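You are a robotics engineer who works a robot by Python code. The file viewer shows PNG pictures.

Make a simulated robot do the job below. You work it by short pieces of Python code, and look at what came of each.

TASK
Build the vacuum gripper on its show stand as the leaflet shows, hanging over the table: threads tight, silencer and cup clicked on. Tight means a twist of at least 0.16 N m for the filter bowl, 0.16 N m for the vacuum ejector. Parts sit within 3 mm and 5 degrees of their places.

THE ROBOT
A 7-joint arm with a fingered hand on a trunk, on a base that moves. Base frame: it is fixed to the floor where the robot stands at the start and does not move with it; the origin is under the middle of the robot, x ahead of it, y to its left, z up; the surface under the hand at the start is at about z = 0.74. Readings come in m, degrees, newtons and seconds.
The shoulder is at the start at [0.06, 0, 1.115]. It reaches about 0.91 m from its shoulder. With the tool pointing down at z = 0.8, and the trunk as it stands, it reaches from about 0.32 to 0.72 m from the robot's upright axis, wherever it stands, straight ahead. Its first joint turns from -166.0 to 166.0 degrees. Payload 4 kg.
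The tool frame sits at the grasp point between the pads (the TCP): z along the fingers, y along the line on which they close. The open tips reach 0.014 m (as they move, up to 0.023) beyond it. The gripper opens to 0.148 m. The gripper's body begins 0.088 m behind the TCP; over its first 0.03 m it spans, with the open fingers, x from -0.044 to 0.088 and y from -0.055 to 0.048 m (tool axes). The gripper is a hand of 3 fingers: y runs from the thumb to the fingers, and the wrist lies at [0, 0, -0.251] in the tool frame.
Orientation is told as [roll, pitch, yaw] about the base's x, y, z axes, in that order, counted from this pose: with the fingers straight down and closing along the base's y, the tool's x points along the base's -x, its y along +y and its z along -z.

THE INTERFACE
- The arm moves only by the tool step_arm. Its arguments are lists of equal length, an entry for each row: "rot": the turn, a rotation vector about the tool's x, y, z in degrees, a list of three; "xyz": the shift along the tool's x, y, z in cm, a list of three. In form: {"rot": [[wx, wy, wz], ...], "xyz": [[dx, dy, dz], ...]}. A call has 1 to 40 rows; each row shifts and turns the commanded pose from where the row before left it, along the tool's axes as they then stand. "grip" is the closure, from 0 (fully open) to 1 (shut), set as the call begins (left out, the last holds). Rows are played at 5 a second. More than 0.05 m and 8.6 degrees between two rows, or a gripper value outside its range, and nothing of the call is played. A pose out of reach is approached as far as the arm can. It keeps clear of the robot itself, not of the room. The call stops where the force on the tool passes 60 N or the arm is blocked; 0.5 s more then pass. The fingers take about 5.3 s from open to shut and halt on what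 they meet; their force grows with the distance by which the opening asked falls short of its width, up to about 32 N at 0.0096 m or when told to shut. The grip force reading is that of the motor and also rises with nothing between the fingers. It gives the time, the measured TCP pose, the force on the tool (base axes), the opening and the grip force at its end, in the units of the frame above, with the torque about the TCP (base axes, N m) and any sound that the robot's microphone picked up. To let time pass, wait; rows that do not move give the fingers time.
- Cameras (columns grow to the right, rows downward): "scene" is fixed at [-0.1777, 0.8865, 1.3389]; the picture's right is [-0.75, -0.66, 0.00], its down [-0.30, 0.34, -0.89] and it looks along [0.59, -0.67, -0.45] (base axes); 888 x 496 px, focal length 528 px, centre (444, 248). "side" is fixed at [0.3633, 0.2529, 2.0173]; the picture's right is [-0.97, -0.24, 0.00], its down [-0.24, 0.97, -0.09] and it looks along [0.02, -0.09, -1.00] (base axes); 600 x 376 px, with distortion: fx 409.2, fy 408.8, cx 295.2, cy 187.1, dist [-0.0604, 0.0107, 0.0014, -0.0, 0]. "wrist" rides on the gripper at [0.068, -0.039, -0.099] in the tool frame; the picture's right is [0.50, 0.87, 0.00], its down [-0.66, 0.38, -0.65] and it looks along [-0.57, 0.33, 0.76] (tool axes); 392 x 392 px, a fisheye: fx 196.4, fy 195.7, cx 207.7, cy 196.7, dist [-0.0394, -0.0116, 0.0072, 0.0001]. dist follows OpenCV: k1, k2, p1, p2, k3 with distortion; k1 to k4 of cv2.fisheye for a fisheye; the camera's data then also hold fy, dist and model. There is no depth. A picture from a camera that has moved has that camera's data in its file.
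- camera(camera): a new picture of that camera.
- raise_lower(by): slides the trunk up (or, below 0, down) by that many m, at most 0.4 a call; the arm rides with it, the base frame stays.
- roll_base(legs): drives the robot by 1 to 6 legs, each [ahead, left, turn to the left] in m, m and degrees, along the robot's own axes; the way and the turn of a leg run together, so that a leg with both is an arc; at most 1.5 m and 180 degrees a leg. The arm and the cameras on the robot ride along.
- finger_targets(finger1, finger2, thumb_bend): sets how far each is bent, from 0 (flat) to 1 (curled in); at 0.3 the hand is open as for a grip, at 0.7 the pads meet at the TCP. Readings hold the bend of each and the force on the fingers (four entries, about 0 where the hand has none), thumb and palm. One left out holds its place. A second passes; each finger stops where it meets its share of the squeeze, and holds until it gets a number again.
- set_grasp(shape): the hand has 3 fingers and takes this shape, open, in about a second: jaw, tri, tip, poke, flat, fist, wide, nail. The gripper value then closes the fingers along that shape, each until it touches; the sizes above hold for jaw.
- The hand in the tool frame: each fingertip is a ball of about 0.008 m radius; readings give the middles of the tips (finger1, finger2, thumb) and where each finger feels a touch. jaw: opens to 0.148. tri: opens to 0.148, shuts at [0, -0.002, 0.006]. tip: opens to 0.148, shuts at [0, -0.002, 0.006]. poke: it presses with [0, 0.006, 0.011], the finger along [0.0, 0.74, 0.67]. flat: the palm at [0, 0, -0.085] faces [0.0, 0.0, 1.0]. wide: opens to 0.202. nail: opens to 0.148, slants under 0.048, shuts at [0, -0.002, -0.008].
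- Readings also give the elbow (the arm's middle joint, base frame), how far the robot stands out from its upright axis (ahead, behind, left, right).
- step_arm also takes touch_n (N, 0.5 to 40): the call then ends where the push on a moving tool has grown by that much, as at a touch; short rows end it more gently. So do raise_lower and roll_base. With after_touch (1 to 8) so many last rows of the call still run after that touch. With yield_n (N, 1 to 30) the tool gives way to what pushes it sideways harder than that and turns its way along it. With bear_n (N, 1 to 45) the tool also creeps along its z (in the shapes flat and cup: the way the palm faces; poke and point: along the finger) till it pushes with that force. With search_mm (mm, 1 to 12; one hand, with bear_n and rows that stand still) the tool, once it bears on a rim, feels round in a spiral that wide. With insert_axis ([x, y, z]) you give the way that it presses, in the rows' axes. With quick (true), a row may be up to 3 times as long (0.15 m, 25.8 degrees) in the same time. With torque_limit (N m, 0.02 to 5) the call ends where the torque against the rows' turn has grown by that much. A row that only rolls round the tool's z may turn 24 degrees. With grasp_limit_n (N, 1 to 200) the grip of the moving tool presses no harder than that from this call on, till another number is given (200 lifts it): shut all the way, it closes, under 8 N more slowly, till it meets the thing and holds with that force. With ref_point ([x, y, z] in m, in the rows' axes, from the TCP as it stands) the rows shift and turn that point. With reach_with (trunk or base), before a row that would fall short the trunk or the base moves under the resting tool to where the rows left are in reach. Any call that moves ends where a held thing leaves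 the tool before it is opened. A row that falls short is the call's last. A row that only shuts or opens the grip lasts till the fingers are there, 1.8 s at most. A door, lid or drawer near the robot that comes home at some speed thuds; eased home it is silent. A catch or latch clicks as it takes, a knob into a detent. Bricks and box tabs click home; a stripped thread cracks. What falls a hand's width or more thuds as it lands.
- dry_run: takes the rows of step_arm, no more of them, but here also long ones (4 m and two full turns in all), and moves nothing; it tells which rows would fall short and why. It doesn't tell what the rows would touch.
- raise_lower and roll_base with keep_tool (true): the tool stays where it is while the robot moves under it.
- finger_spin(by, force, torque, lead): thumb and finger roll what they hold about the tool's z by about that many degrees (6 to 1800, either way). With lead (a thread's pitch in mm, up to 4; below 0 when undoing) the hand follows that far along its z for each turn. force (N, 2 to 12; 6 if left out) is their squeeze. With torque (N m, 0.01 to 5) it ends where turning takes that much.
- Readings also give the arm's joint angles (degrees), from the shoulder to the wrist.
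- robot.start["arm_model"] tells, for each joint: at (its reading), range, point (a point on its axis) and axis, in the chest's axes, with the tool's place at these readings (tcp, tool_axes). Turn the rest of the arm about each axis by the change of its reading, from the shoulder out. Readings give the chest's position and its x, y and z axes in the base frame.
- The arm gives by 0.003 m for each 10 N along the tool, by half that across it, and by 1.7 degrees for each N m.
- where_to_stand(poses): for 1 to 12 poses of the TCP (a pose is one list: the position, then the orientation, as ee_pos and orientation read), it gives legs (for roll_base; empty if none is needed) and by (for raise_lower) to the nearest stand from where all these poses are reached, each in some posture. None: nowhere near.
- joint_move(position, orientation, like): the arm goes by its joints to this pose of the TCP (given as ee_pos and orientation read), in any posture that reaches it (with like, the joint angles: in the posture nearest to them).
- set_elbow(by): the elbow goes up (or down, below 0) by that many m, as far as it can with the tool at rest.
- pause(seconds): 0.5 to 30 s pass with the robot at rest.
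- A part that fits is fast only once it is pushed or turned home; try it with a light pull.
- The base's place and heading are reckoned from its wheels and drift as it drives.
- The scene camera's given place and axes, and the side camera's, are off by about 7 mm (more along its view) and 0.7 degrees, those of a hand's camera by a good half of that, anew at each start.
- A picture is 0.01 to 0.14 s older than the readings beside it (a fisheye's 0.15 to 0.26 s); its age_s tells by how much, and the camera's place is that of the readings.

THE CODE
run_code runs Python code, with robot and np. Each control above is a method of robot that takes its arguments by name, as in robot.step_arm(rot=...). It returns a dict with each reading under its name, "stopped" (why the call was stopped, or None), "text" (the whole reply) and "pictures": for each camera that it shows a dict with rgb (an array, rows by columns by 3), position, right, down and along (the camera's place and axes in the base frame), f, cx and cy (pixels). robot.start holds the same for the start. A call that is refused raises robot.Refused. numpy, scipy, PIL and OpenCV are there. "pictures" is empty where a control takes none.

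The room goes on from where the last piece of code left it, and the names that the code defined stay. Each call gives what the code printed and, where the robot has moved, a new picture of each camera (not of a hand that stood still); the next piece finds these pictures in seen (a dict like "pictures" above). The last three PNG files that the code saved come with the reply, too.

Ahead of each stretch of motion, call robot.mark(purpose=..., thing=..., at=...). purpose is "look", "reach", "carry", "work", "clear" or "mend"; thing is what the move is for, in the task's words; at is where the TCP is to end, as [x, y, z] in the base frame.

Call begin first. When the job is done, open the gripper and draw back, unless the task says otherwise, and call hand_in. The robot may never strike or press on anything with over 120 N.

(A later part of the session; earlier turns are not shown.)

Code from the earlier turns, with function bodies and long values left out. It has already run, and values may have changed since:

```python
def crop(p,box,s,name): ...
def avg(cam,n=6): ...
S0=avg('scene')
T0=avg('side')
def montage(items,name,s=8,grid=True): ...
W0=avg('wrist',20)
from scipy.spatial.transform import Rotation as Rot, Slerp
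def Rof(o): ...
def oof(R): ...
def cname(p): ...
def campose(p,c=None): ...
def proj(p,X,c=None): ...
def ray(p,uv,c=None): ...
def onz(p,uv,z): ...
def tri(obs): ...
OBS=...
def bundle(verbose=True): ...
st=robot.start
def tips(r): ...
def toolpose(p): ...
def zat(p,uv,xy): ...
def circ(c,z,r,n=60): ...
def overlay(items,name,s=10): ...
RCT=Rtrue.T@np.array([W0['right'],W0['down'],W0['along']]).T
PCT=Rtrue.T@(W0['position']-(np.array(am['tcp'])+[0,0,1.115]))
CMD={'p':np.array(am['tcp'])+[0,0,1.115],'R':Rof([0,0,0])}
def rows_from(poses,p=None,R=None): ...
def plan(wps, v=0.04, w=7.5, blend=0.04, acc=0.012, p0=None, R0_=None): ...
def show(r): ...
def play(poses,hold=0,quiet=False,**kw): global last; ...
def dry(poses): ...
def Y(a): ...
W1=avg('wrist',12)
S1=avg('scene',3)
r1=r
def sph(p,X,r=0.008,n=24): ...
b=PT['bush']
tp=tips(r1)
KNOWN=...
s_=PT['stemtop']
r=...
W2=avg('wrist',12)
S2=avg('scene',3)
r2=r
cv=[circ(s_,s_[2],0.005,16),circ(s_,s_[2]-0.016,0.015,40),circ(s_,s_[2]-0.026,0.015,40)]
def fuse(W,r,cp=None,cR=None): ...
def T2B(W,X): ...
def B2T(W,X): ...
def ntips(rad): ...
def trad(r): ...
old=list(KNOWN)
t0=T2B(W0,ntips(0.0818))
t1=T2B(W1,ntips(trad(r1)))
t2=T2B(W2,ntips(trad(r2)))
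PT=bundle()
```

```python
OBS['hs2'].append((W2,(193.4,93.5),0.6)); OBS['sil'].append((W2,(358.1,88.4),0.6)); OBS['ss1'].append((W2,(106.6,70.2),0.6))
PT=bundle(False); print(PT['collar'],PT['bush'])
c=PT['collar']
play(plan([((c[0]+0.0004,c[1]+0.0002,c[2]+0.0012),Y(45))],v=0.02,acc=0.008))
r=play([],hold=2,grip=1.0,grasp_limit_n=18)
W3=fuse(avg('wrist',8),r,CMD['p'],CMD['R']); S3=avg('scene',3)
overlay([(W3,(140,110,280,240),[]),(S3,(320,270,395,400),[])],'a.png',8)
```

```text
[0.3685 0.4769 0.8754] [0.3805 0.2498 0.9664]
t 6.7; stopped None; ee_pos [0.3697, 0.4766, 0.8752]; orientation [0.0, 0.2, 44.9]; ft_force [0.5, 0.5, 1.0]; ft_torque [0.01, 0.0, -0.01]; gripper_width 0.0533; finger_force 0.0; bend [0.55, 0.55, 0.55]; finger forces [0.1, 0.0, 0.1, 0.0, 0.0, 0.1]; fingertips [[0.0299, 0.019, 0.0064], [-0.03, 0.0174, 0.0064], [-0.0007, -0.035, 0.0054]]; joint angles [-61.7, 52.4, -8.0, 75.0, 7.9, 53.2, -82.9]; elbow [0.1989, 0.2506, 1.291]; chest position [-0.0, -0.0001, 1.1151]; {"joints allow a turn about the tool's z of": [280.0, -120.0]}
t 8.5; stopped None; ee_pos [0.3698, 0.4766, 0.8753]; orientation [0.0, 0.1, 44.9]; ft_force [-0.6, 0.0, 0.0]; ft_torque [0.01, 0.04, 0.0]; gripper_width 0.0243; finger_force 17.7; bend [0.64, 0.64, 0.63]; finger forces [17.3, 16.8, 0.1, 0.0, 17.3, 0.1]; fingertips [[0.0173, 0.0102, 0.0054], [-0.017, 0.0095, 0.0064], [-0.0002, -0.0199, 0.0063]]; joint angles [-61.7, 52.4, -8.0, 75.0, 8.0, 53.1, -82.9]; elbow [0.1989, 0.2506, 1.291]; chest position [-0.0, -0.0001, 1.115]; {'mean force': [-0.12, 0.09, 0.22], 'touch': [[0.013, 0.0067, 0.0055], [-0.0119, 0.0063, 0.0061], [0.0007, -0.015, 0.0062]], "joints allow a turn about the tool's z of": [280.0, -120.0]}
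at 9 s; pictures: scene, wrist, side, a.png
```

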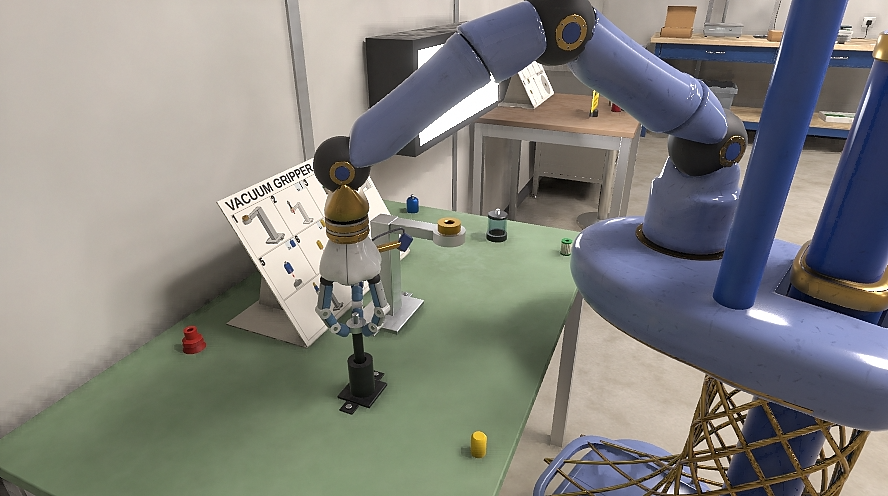

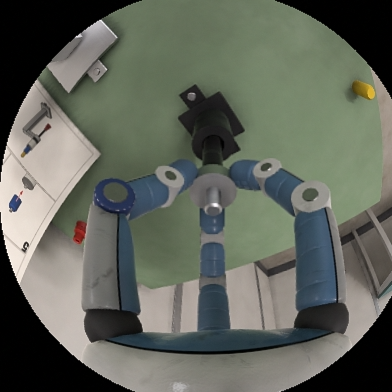

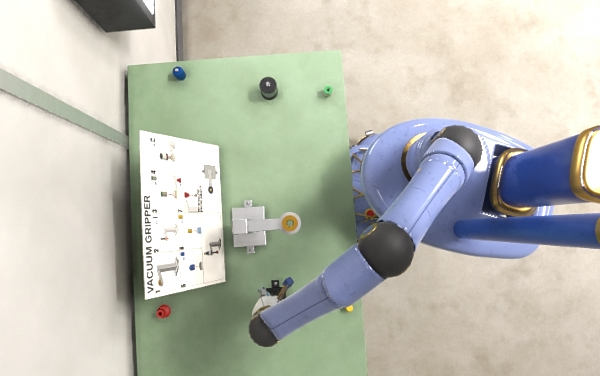

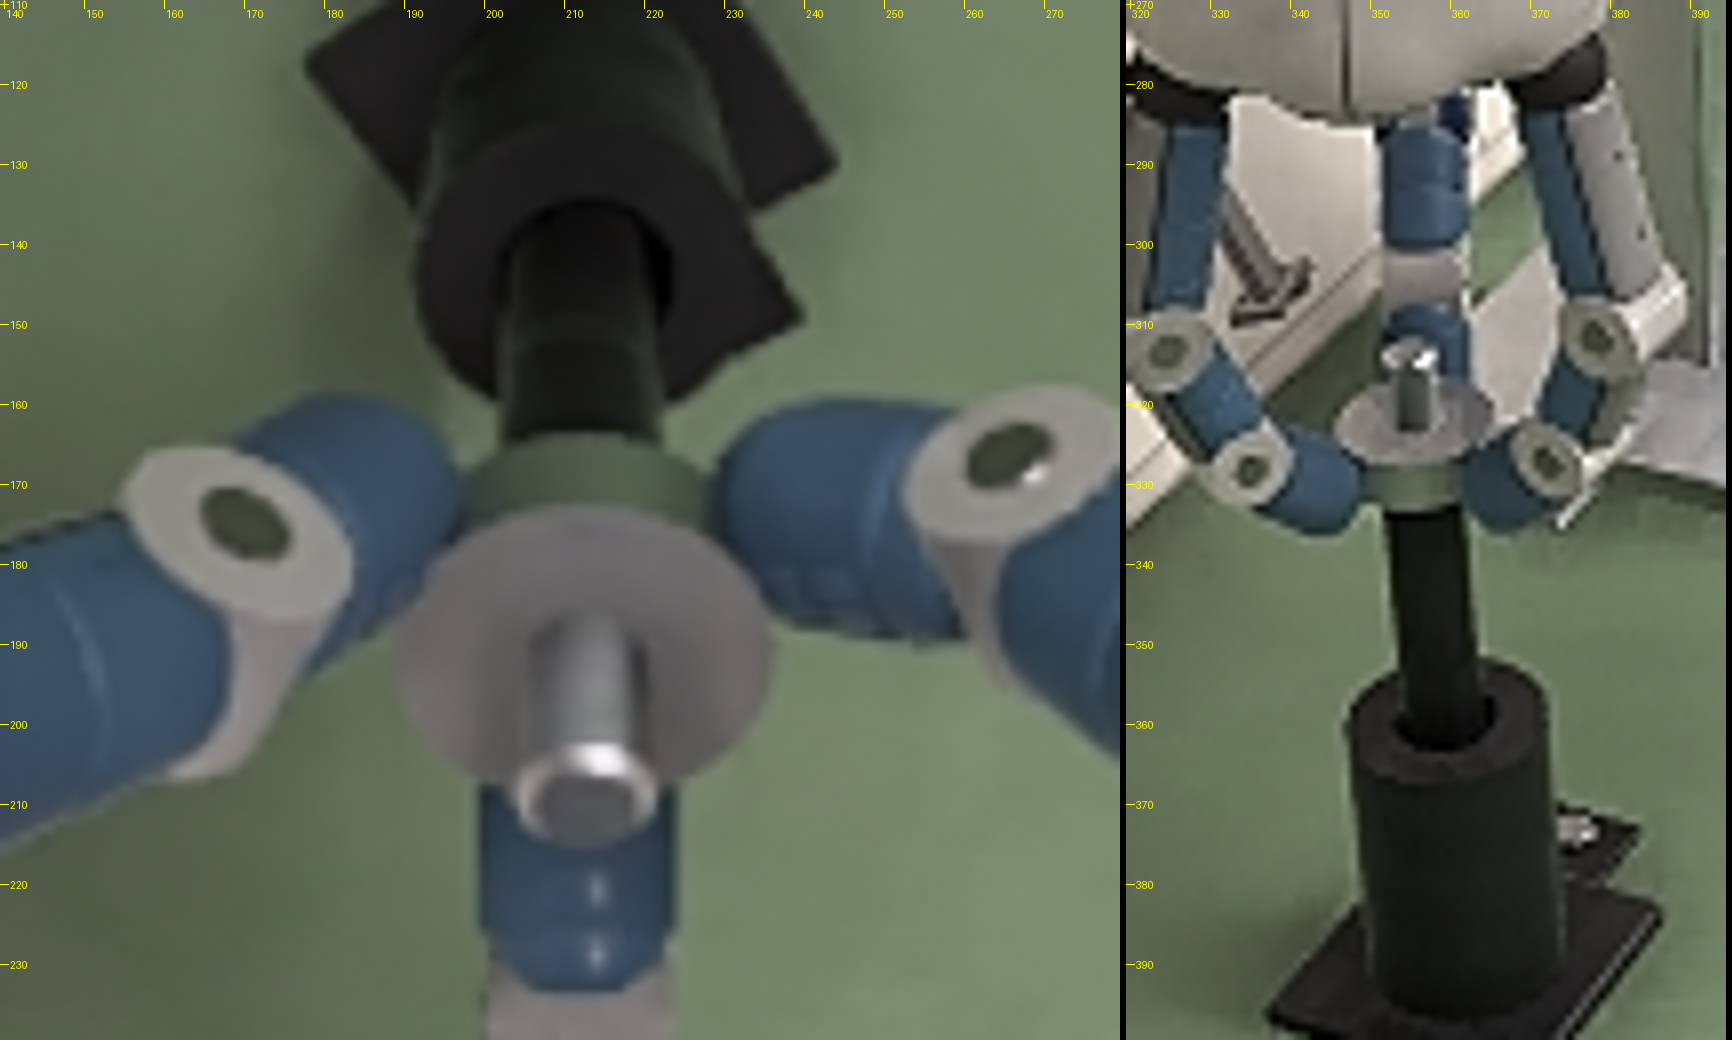

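```python
b=PT['bush']; p=CMD['p']
robot.mark(purpose='carry',thing='stem',at=[b[0],b[1],b[2]+0.012])
r=play(plan([((p[0],p[1],0.97),Y(45)),((p[0],p[1],1.135),Y(45)),((b[0],b[1],1.135),Y(42)),((b[0],b[1],1.115),Y(42))],blend=[0.01,0.08,0.018]))
def look(r,n=10,cmd=True):
    W=avg('wrist',n); W=fuse(W,r,CMD['p'],CMD['R']) if cmd else fuse(W,r)
    return W,avg('scene',3)
W4,S4=look(r); r4=r
ax=T2B(W4,np.c_[np.zeros(30),np.zeros(30),np.linspace(-0.015,0.13,30)])
cv=[ax,circ(b,b[2],0.0205),circ(b,b[2],0.009,30)]
overlay([(W4,(170,80,255,225),cv),(S4,(420,130,480,250),cv)],'a.png',9); print(W4['tp'])
```

```text
t 12.0; stopped None; ee_pos [0.3833, 0.2488, 1.1149]; orientation [0.1, -0.3, 42.1]; ft_force [-0.2, 0.5, -0.7]; ft_torque [-0.02, 0.01, 0.0]; gripper_width 0.0244; finger_force 18.5; bend [0.64, 0.64, 0.63]; finger forces [18.7, 16.3, 0.0, 0.0, 17.4, 0.0]; fingertips [[0.0173, 0.0102, 0.0054], [-0.0162, 0.0097, 0.0047], [-0.0002, -0.0199, 0.0063]]; joint angles [-51.1, 9.4, -15.3, 100.7, 2.8, 70.0, -97.0]; elbow [0.1237, 0.0653, 1.4403]; chest position [-0.0001, -0.0003, 1.1151]; {'touch': [[0.0128, 0.007, 0.0057], [-0.0122, 0.0073, 0.0061], [0.0015, -0.0147, 0.0058]], "joints allow a turn about the tool's z of": [320.0, -80.0]}
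[0.3826 0.2489 1.1149]
at 12 s; pictures: scene, wrist, side, a.png
```

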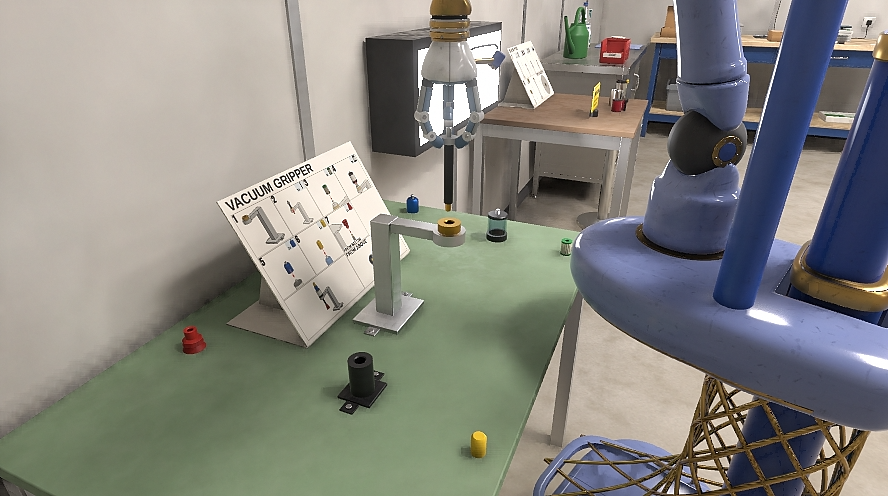

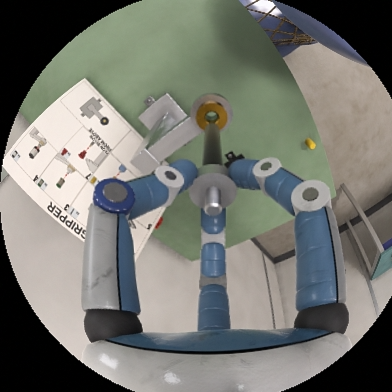

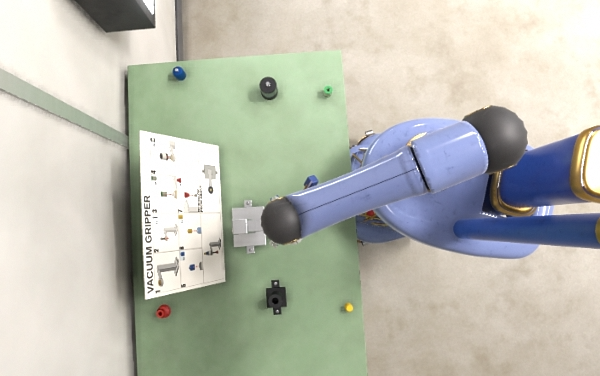

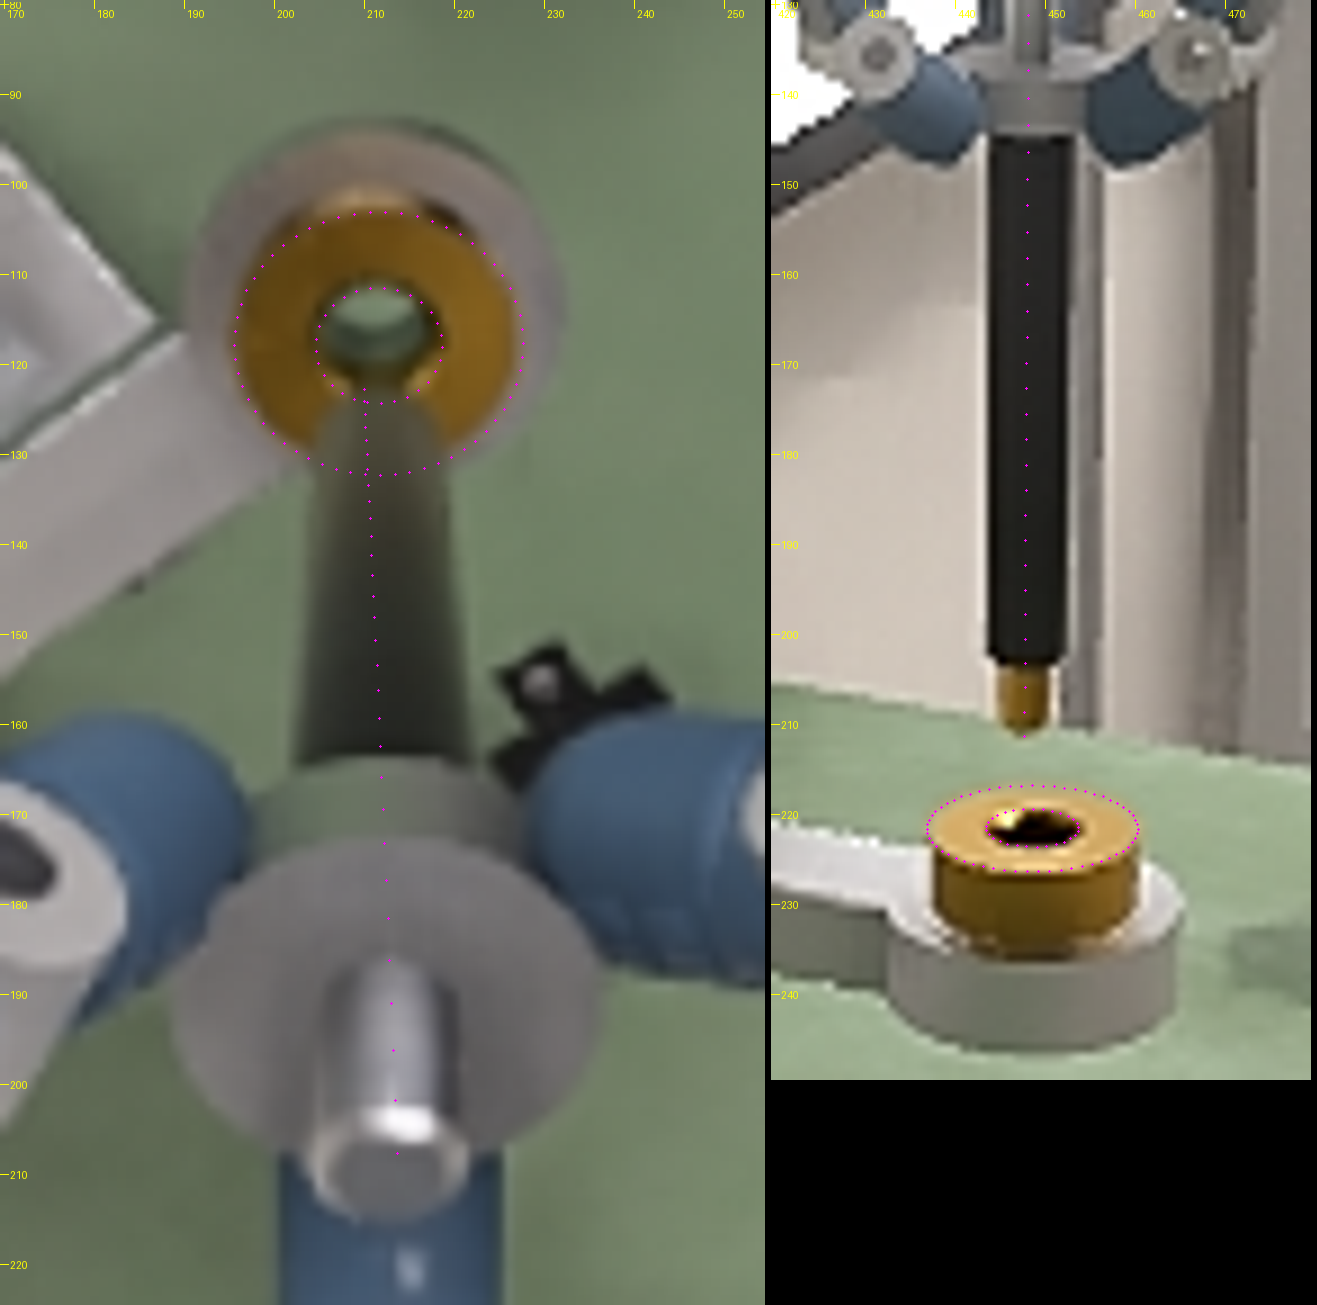

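```python
tgt=np.array([b[0]+0.0003,b[1]-0.0013])
r=play(plan([((*tgt,1.10),Y(42)),((*tgt,0.9815),Y(42))],v=0.02,blend=0.005),touch_n=5)
W5,S5=look(r,cmd=not r['stopped']); r5=r
overlay([(W5,(150,110,275,235),cv[1:]),(S5,(410,180,490,300),[])],'a.png',9); print(W5['tp'])
```

```text
t 16.4; stopped stopped in row 7: the force on the tool changed by as much as was asked; the commanded pose now lies on the row's line, as far along as the tool got; ee_pos [0.3838, 0.2509, 1.0252]; orientation [0.0, -0.1, 42.2]; ft_force [-3.0, -1.6, -1.8]; ft_torque [-0.04, 0.02, 0.01]; gripper_width 0.0248; finger_force 17.3; bend [0.64, 0.64, 0.63]; finger forces [19.0, 15.3, 0.0, 0.1, 17.0, 0.0]; fingertips [[0.0173, 0.0102, 0.0054], [-0.0161, 0.01, 0.0061], [0.0001, -0.0207, 0.0055]]; joint angles [-52.2, 15.3, -16.9, 109.8, 5.4, 55.6, -99.3]; elbow [0.142, 0.0898, 1.432]; chest position [-0.0003, -0.0004, 1.1152]; {'touch': [[0.013, 0.0074, 0.0059], [-0.0115, 0.0073, 0.0048], [0.0009, -0.015, 0.0047]], "joints allow a turn about the tool's z of": [320.0, -80.0], 'stopped in row 7': "the force on the tool changed by as much as was asked; the commanded pose now lies on the row's line, as far along as the tool got"}
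[0.3836 0.25   1.0266]
at 16 s; pictures: scene, wrist, side, a.png
```

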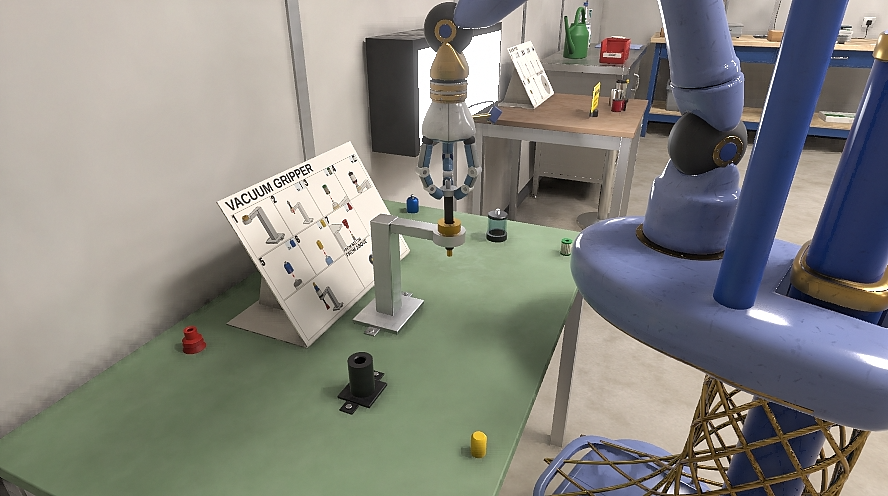

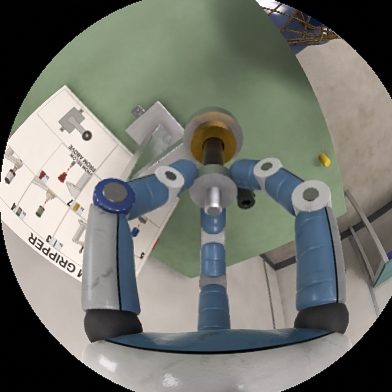

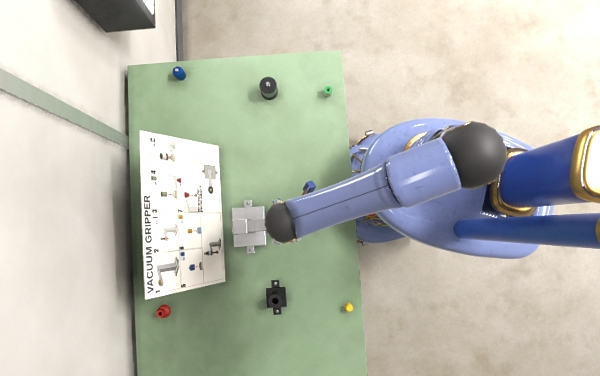

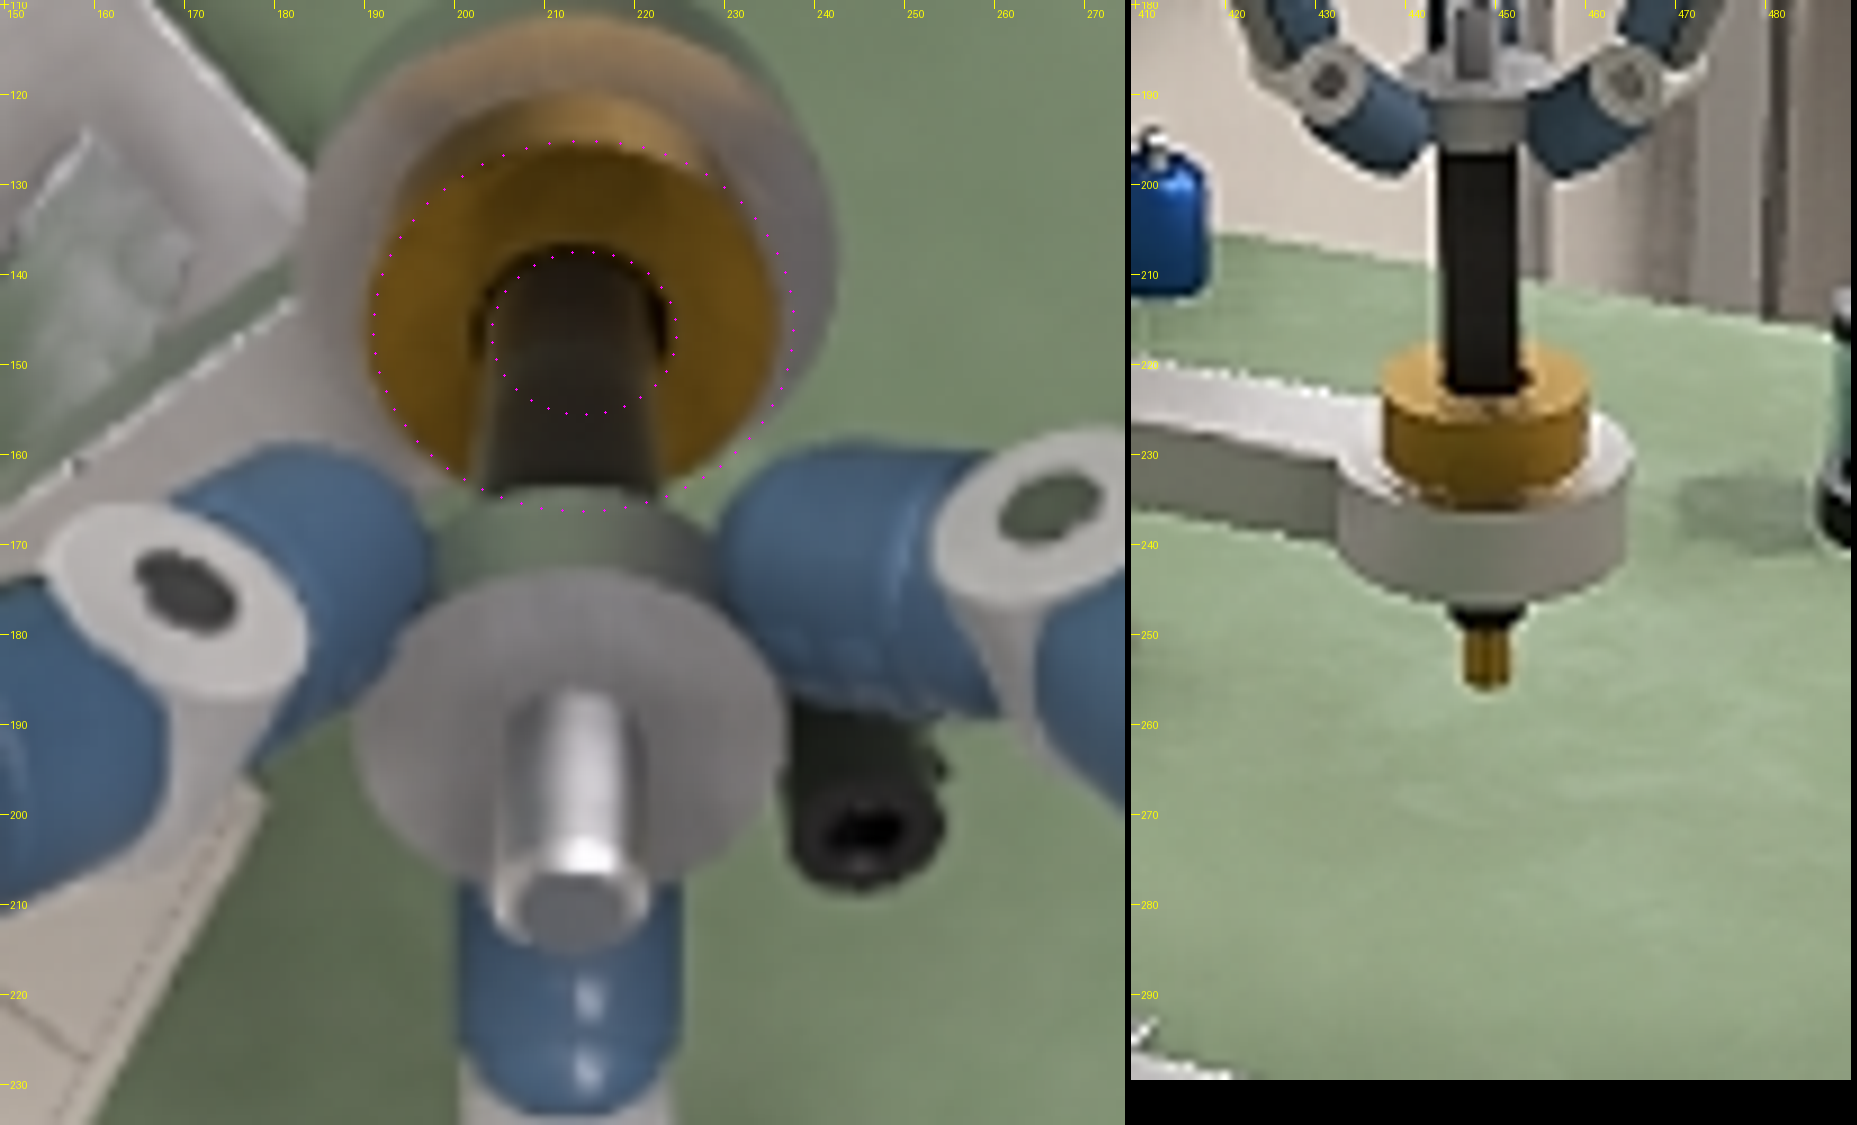

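```python
def sync(W): CMD['p']=W['tp'].copy()
sync(W5)
r=play(plan([((0.3815,0.2490,1.018),Y(42)),((0.3815,0.2490,0.981),Y(42))],v=0.02,blend=0.005),touch_n=6)
W6,S6=look(r,cmd=False); r6=r
overlay([(W6,(150,110,275,235),cv[1:]),(S6,(410,180,490,300),[])],'a.png',9); print(W6['tp'],W6['raw'][0])
```

```text
t 18.6; stopped None; ee_pos [0.3805, 0.2483, 0.981]; orientation [0.1, -0.3, 42.1]; ft_force [2.1, 0.0, 0.5]; ft_torque [0.03, -0.03, 0.01]; gripper_width 0.0249; finger_force 18.0; bend [0.64, 0.64, 0.63]; finger forces [15.9, 17.9, 0.1, 0.0, 17.8, 0.1]; fingertips [[0.0173, 0.0102, 0.0054], [-0.0165, 0.0092, 0.0058], [0.0001, -0.0207, 0.0055]]; joint angles [-51.1, 18.7, -15.6, 114.1, 6.8, 47.7, -100.4]; elbow [0.1579, 0.1046, 1.4196]; chest position [0.0002, -0.0, 1.1152]; {'touch': [[0.0126, 0.0076, 0.0061], [-0.0119, 0.007, 0.006], [0.0012, -0.0148, 0.0053]], "joints allow a turn about the tool's z of": [320.0, -80.0]}
[0.3803 0.2484 0.9817] [0.3802 0.2485 0.9825]
at 19 s; pictures: scene, wrist, side, a.png
```

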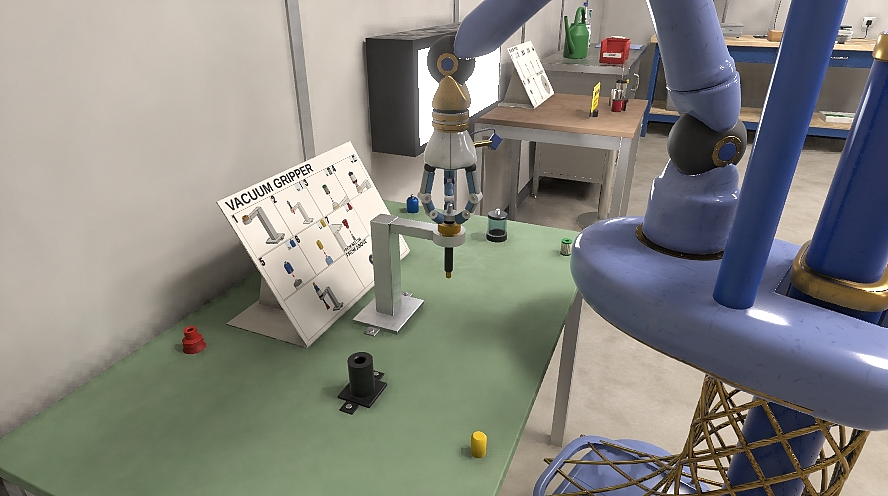

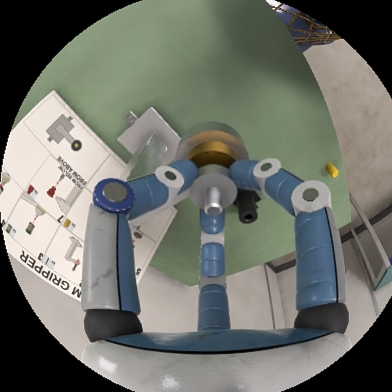

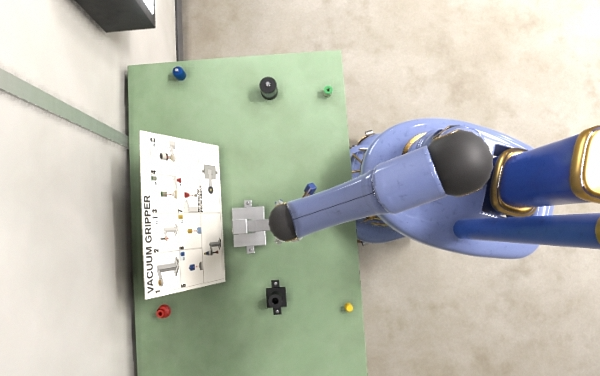

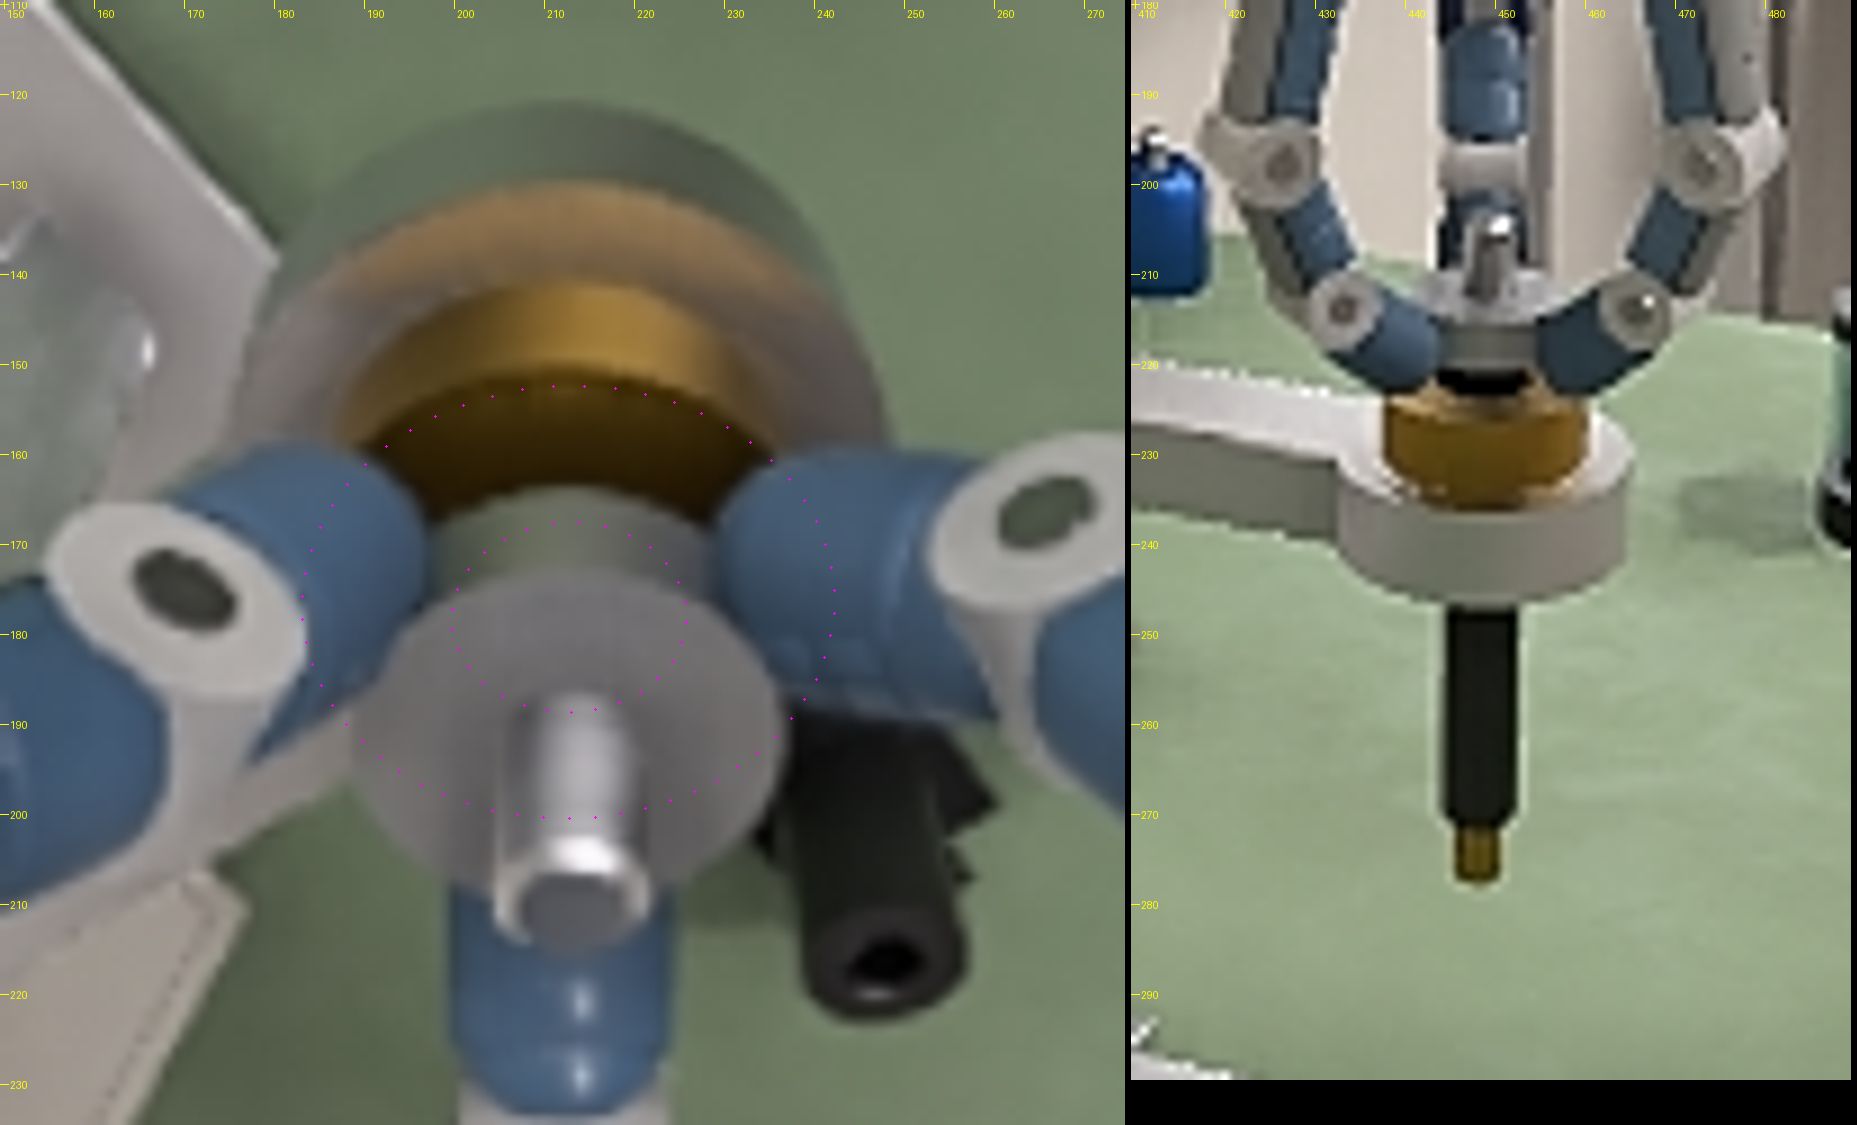

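```python
robot.mark(purpose='clear',thing='stem',at=[0.381,0.249,1.02])
r=play([],hold=1,grip=0.66,quiet=True)
r=play(plan([((0.3815,0.2490,1.02),Y(42))],v=0.03))
W7,S7=look(r,cmd=False); r7=r
AX=np.array([0.3813,0.2489])
cv=[circ(AX,0.9665,0.0205),circ(AX,0.9765,0.015),circ(AX,0.9925,0.005,20)]
overlay([(W7,(150,110,275,235),cv),(S7,(410,180,490,300),cv)],'a.png',9); print(W7['tp'],W7['raw'][0])
```

```text
t 21.1; stopped None; ee_pos [0.3779, 0.2486, 1.0185]; orientation [0.1, -0.3, 42.1]; ft_force [0.3, -0.1, -0.8]; ft_torque [0.01, 0.01, -0.03]; gripper_width 0.0503; finger_force 0.2; bend [0.57, 0.56, 0.57]; finger forces [0.1, 0.0, 0.0, 0.0, 0.0, 0.0]; fingertips [[0.0286, 0.0166, 0.0061], [-0.0291, 0.0171, 0.0061], [-0.0003, -0.0323, 0.0055]]; joint angles [-51.5, 14.9, -15.6, 111.6, 5.0, 53.8, -98.6]; elbow [0.1426, 0.0879, 1.4328]; chest position [-0.0, -0.0002, 1.1152]; {"joints allow a turn about the tool's z of": [320.0, -80.0]}
[0.3783 0.248  1.0193] [0.3787 0.2475 1.02  ]
at 21 s; pictures: scene, wrist, side, a.png
```

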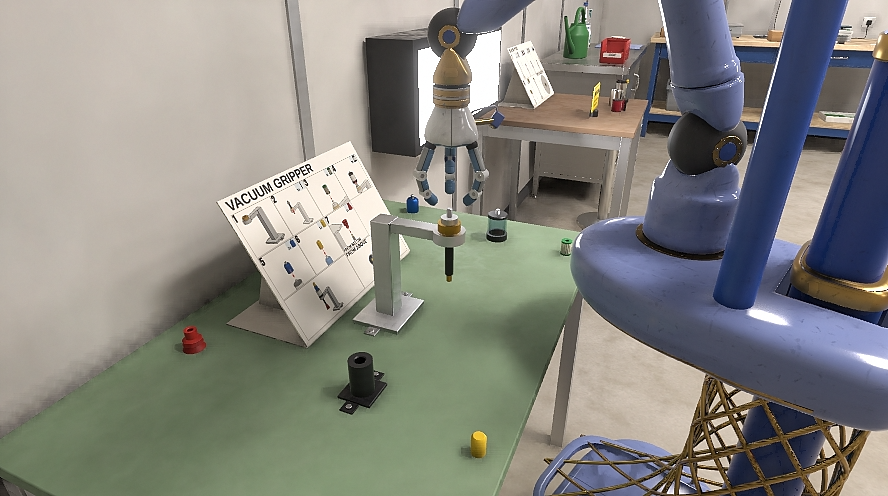

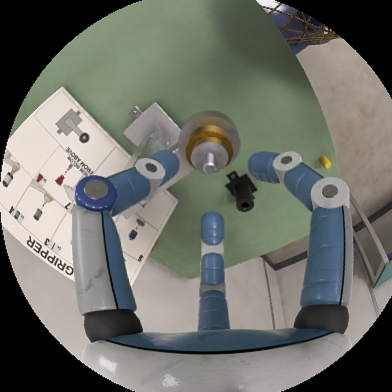

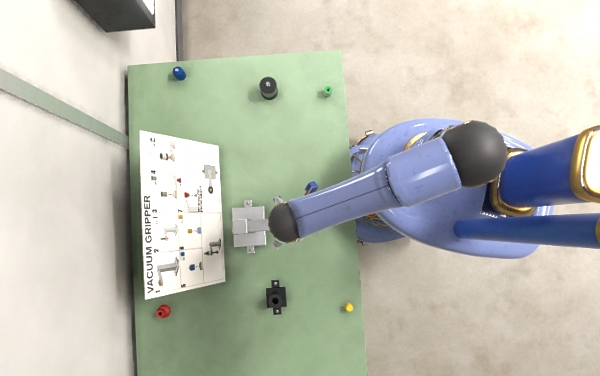

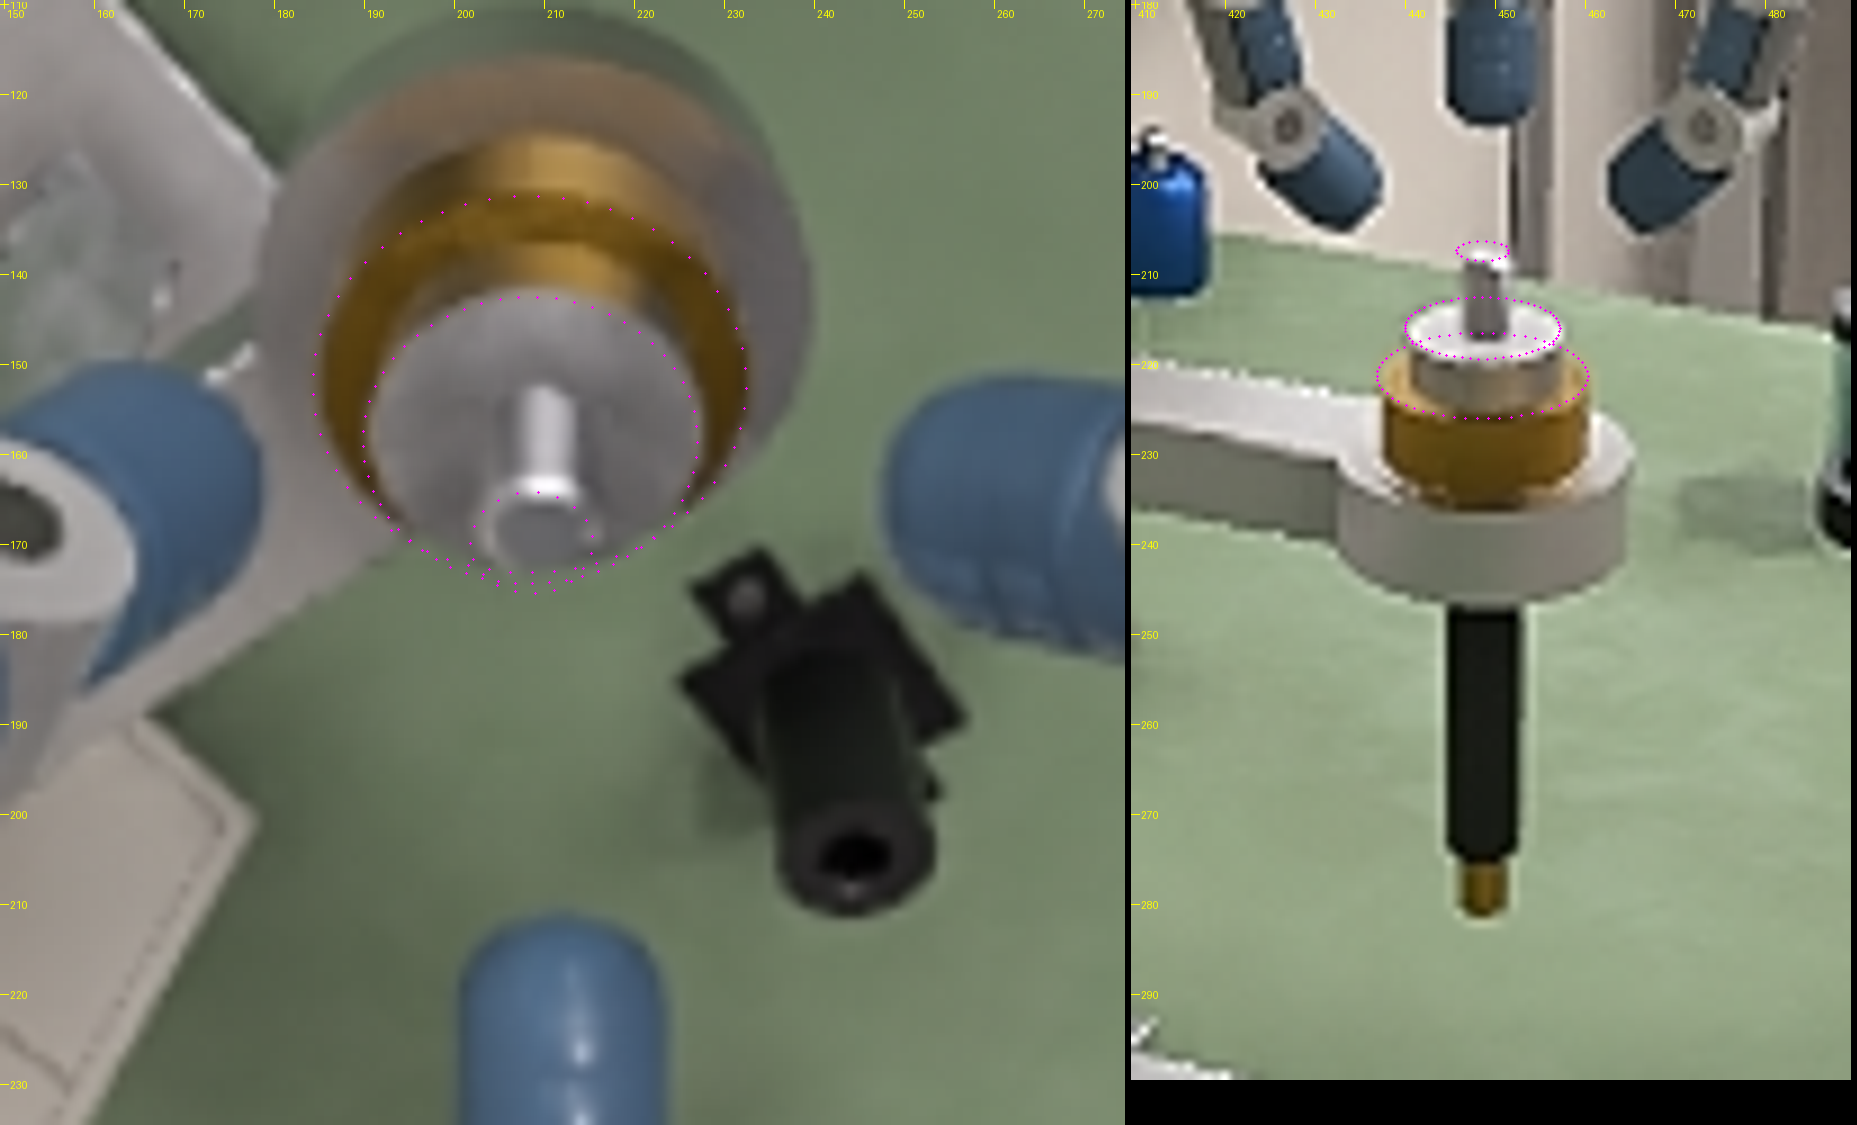

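```python
CMD['p']=np.array([0.3787,0.2475,1.0195]); AX=np.array([0.3809,0.2487])
print('stem tip z',zat(S7,(448.6,280.6),AX),'shaft end',zat(S7,(448.6,273.6),AX),'top',zat(S7,(448.6,207.8),AX))
f=PT['filt']
robot.mark(purpose='reach',thing='filter element',at=[f[0],f[1],0.771])
pl=plan([((0.42,0.12,1.04),None),((f[0]+0.01,f[1],0.93),Y(-10)),((f[0],f[1],0.80),Y(-10))],blend=0.1)
dry(pl)
r=play(pl,hold=1)
W8,S8=look(r); r8=r; print(W8['raw'][0],CMD['p'])
cv=[circ(f,f[2],0.0135),circ(f,0.742,0.0135),circ(f,f[2],0.005,20)]
overlay([(W8,(150,110,275,235),cv),(S8,(535,200,595,270),cv)],'a.png',9)
```

```text
stem tip z 0.8462576294703908 shaft end 0.8611564319133127 top 0.9918087497026051
18 every row is in reach
fingertips at the last pose, as now bent (base frame): [[0.349, -0.159, 0.796], [0.405, -0.169, 0.796], [0.368, -0.213, 0.796]]
t 25.1; stopped None; ee_pos [0.3736, -0.1822, 0.8021]; orientation [0.0, -0.1, -10.2]; ft_force [-0.2, 0.0, -0.4]; ft_torque [0.0, 0.0, 0.01]; gripper_width 0.0503; finger_force 0.1; bend [0.57, 0.56, 0.57]; finger forces [0.0, 0.0, 0.1, 0.0, 0.0, 0.0]; fingertips [[0.0286, 0.0166, 0.0061], [-0.0291, 0.0171, 0.0061], [-0.0003, -0.0323, 0.0055]]; joint angles [13.1, 40.5, -19.3, 125.4, 39.3, 19.9, -145.4]; elbow [0.297, -0.0659, 1.346]; chest position [-0.0001, -0.0004, 1.1149]; {"joints allow a turn about the tool's z of": [340.0, -120.0]}
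[ 0.3734 -0.1833  0.803 ] [ 0.3732 -0.1813  0.8   ]
at 25 s; pictures: scene, wrist, side, a.png
```

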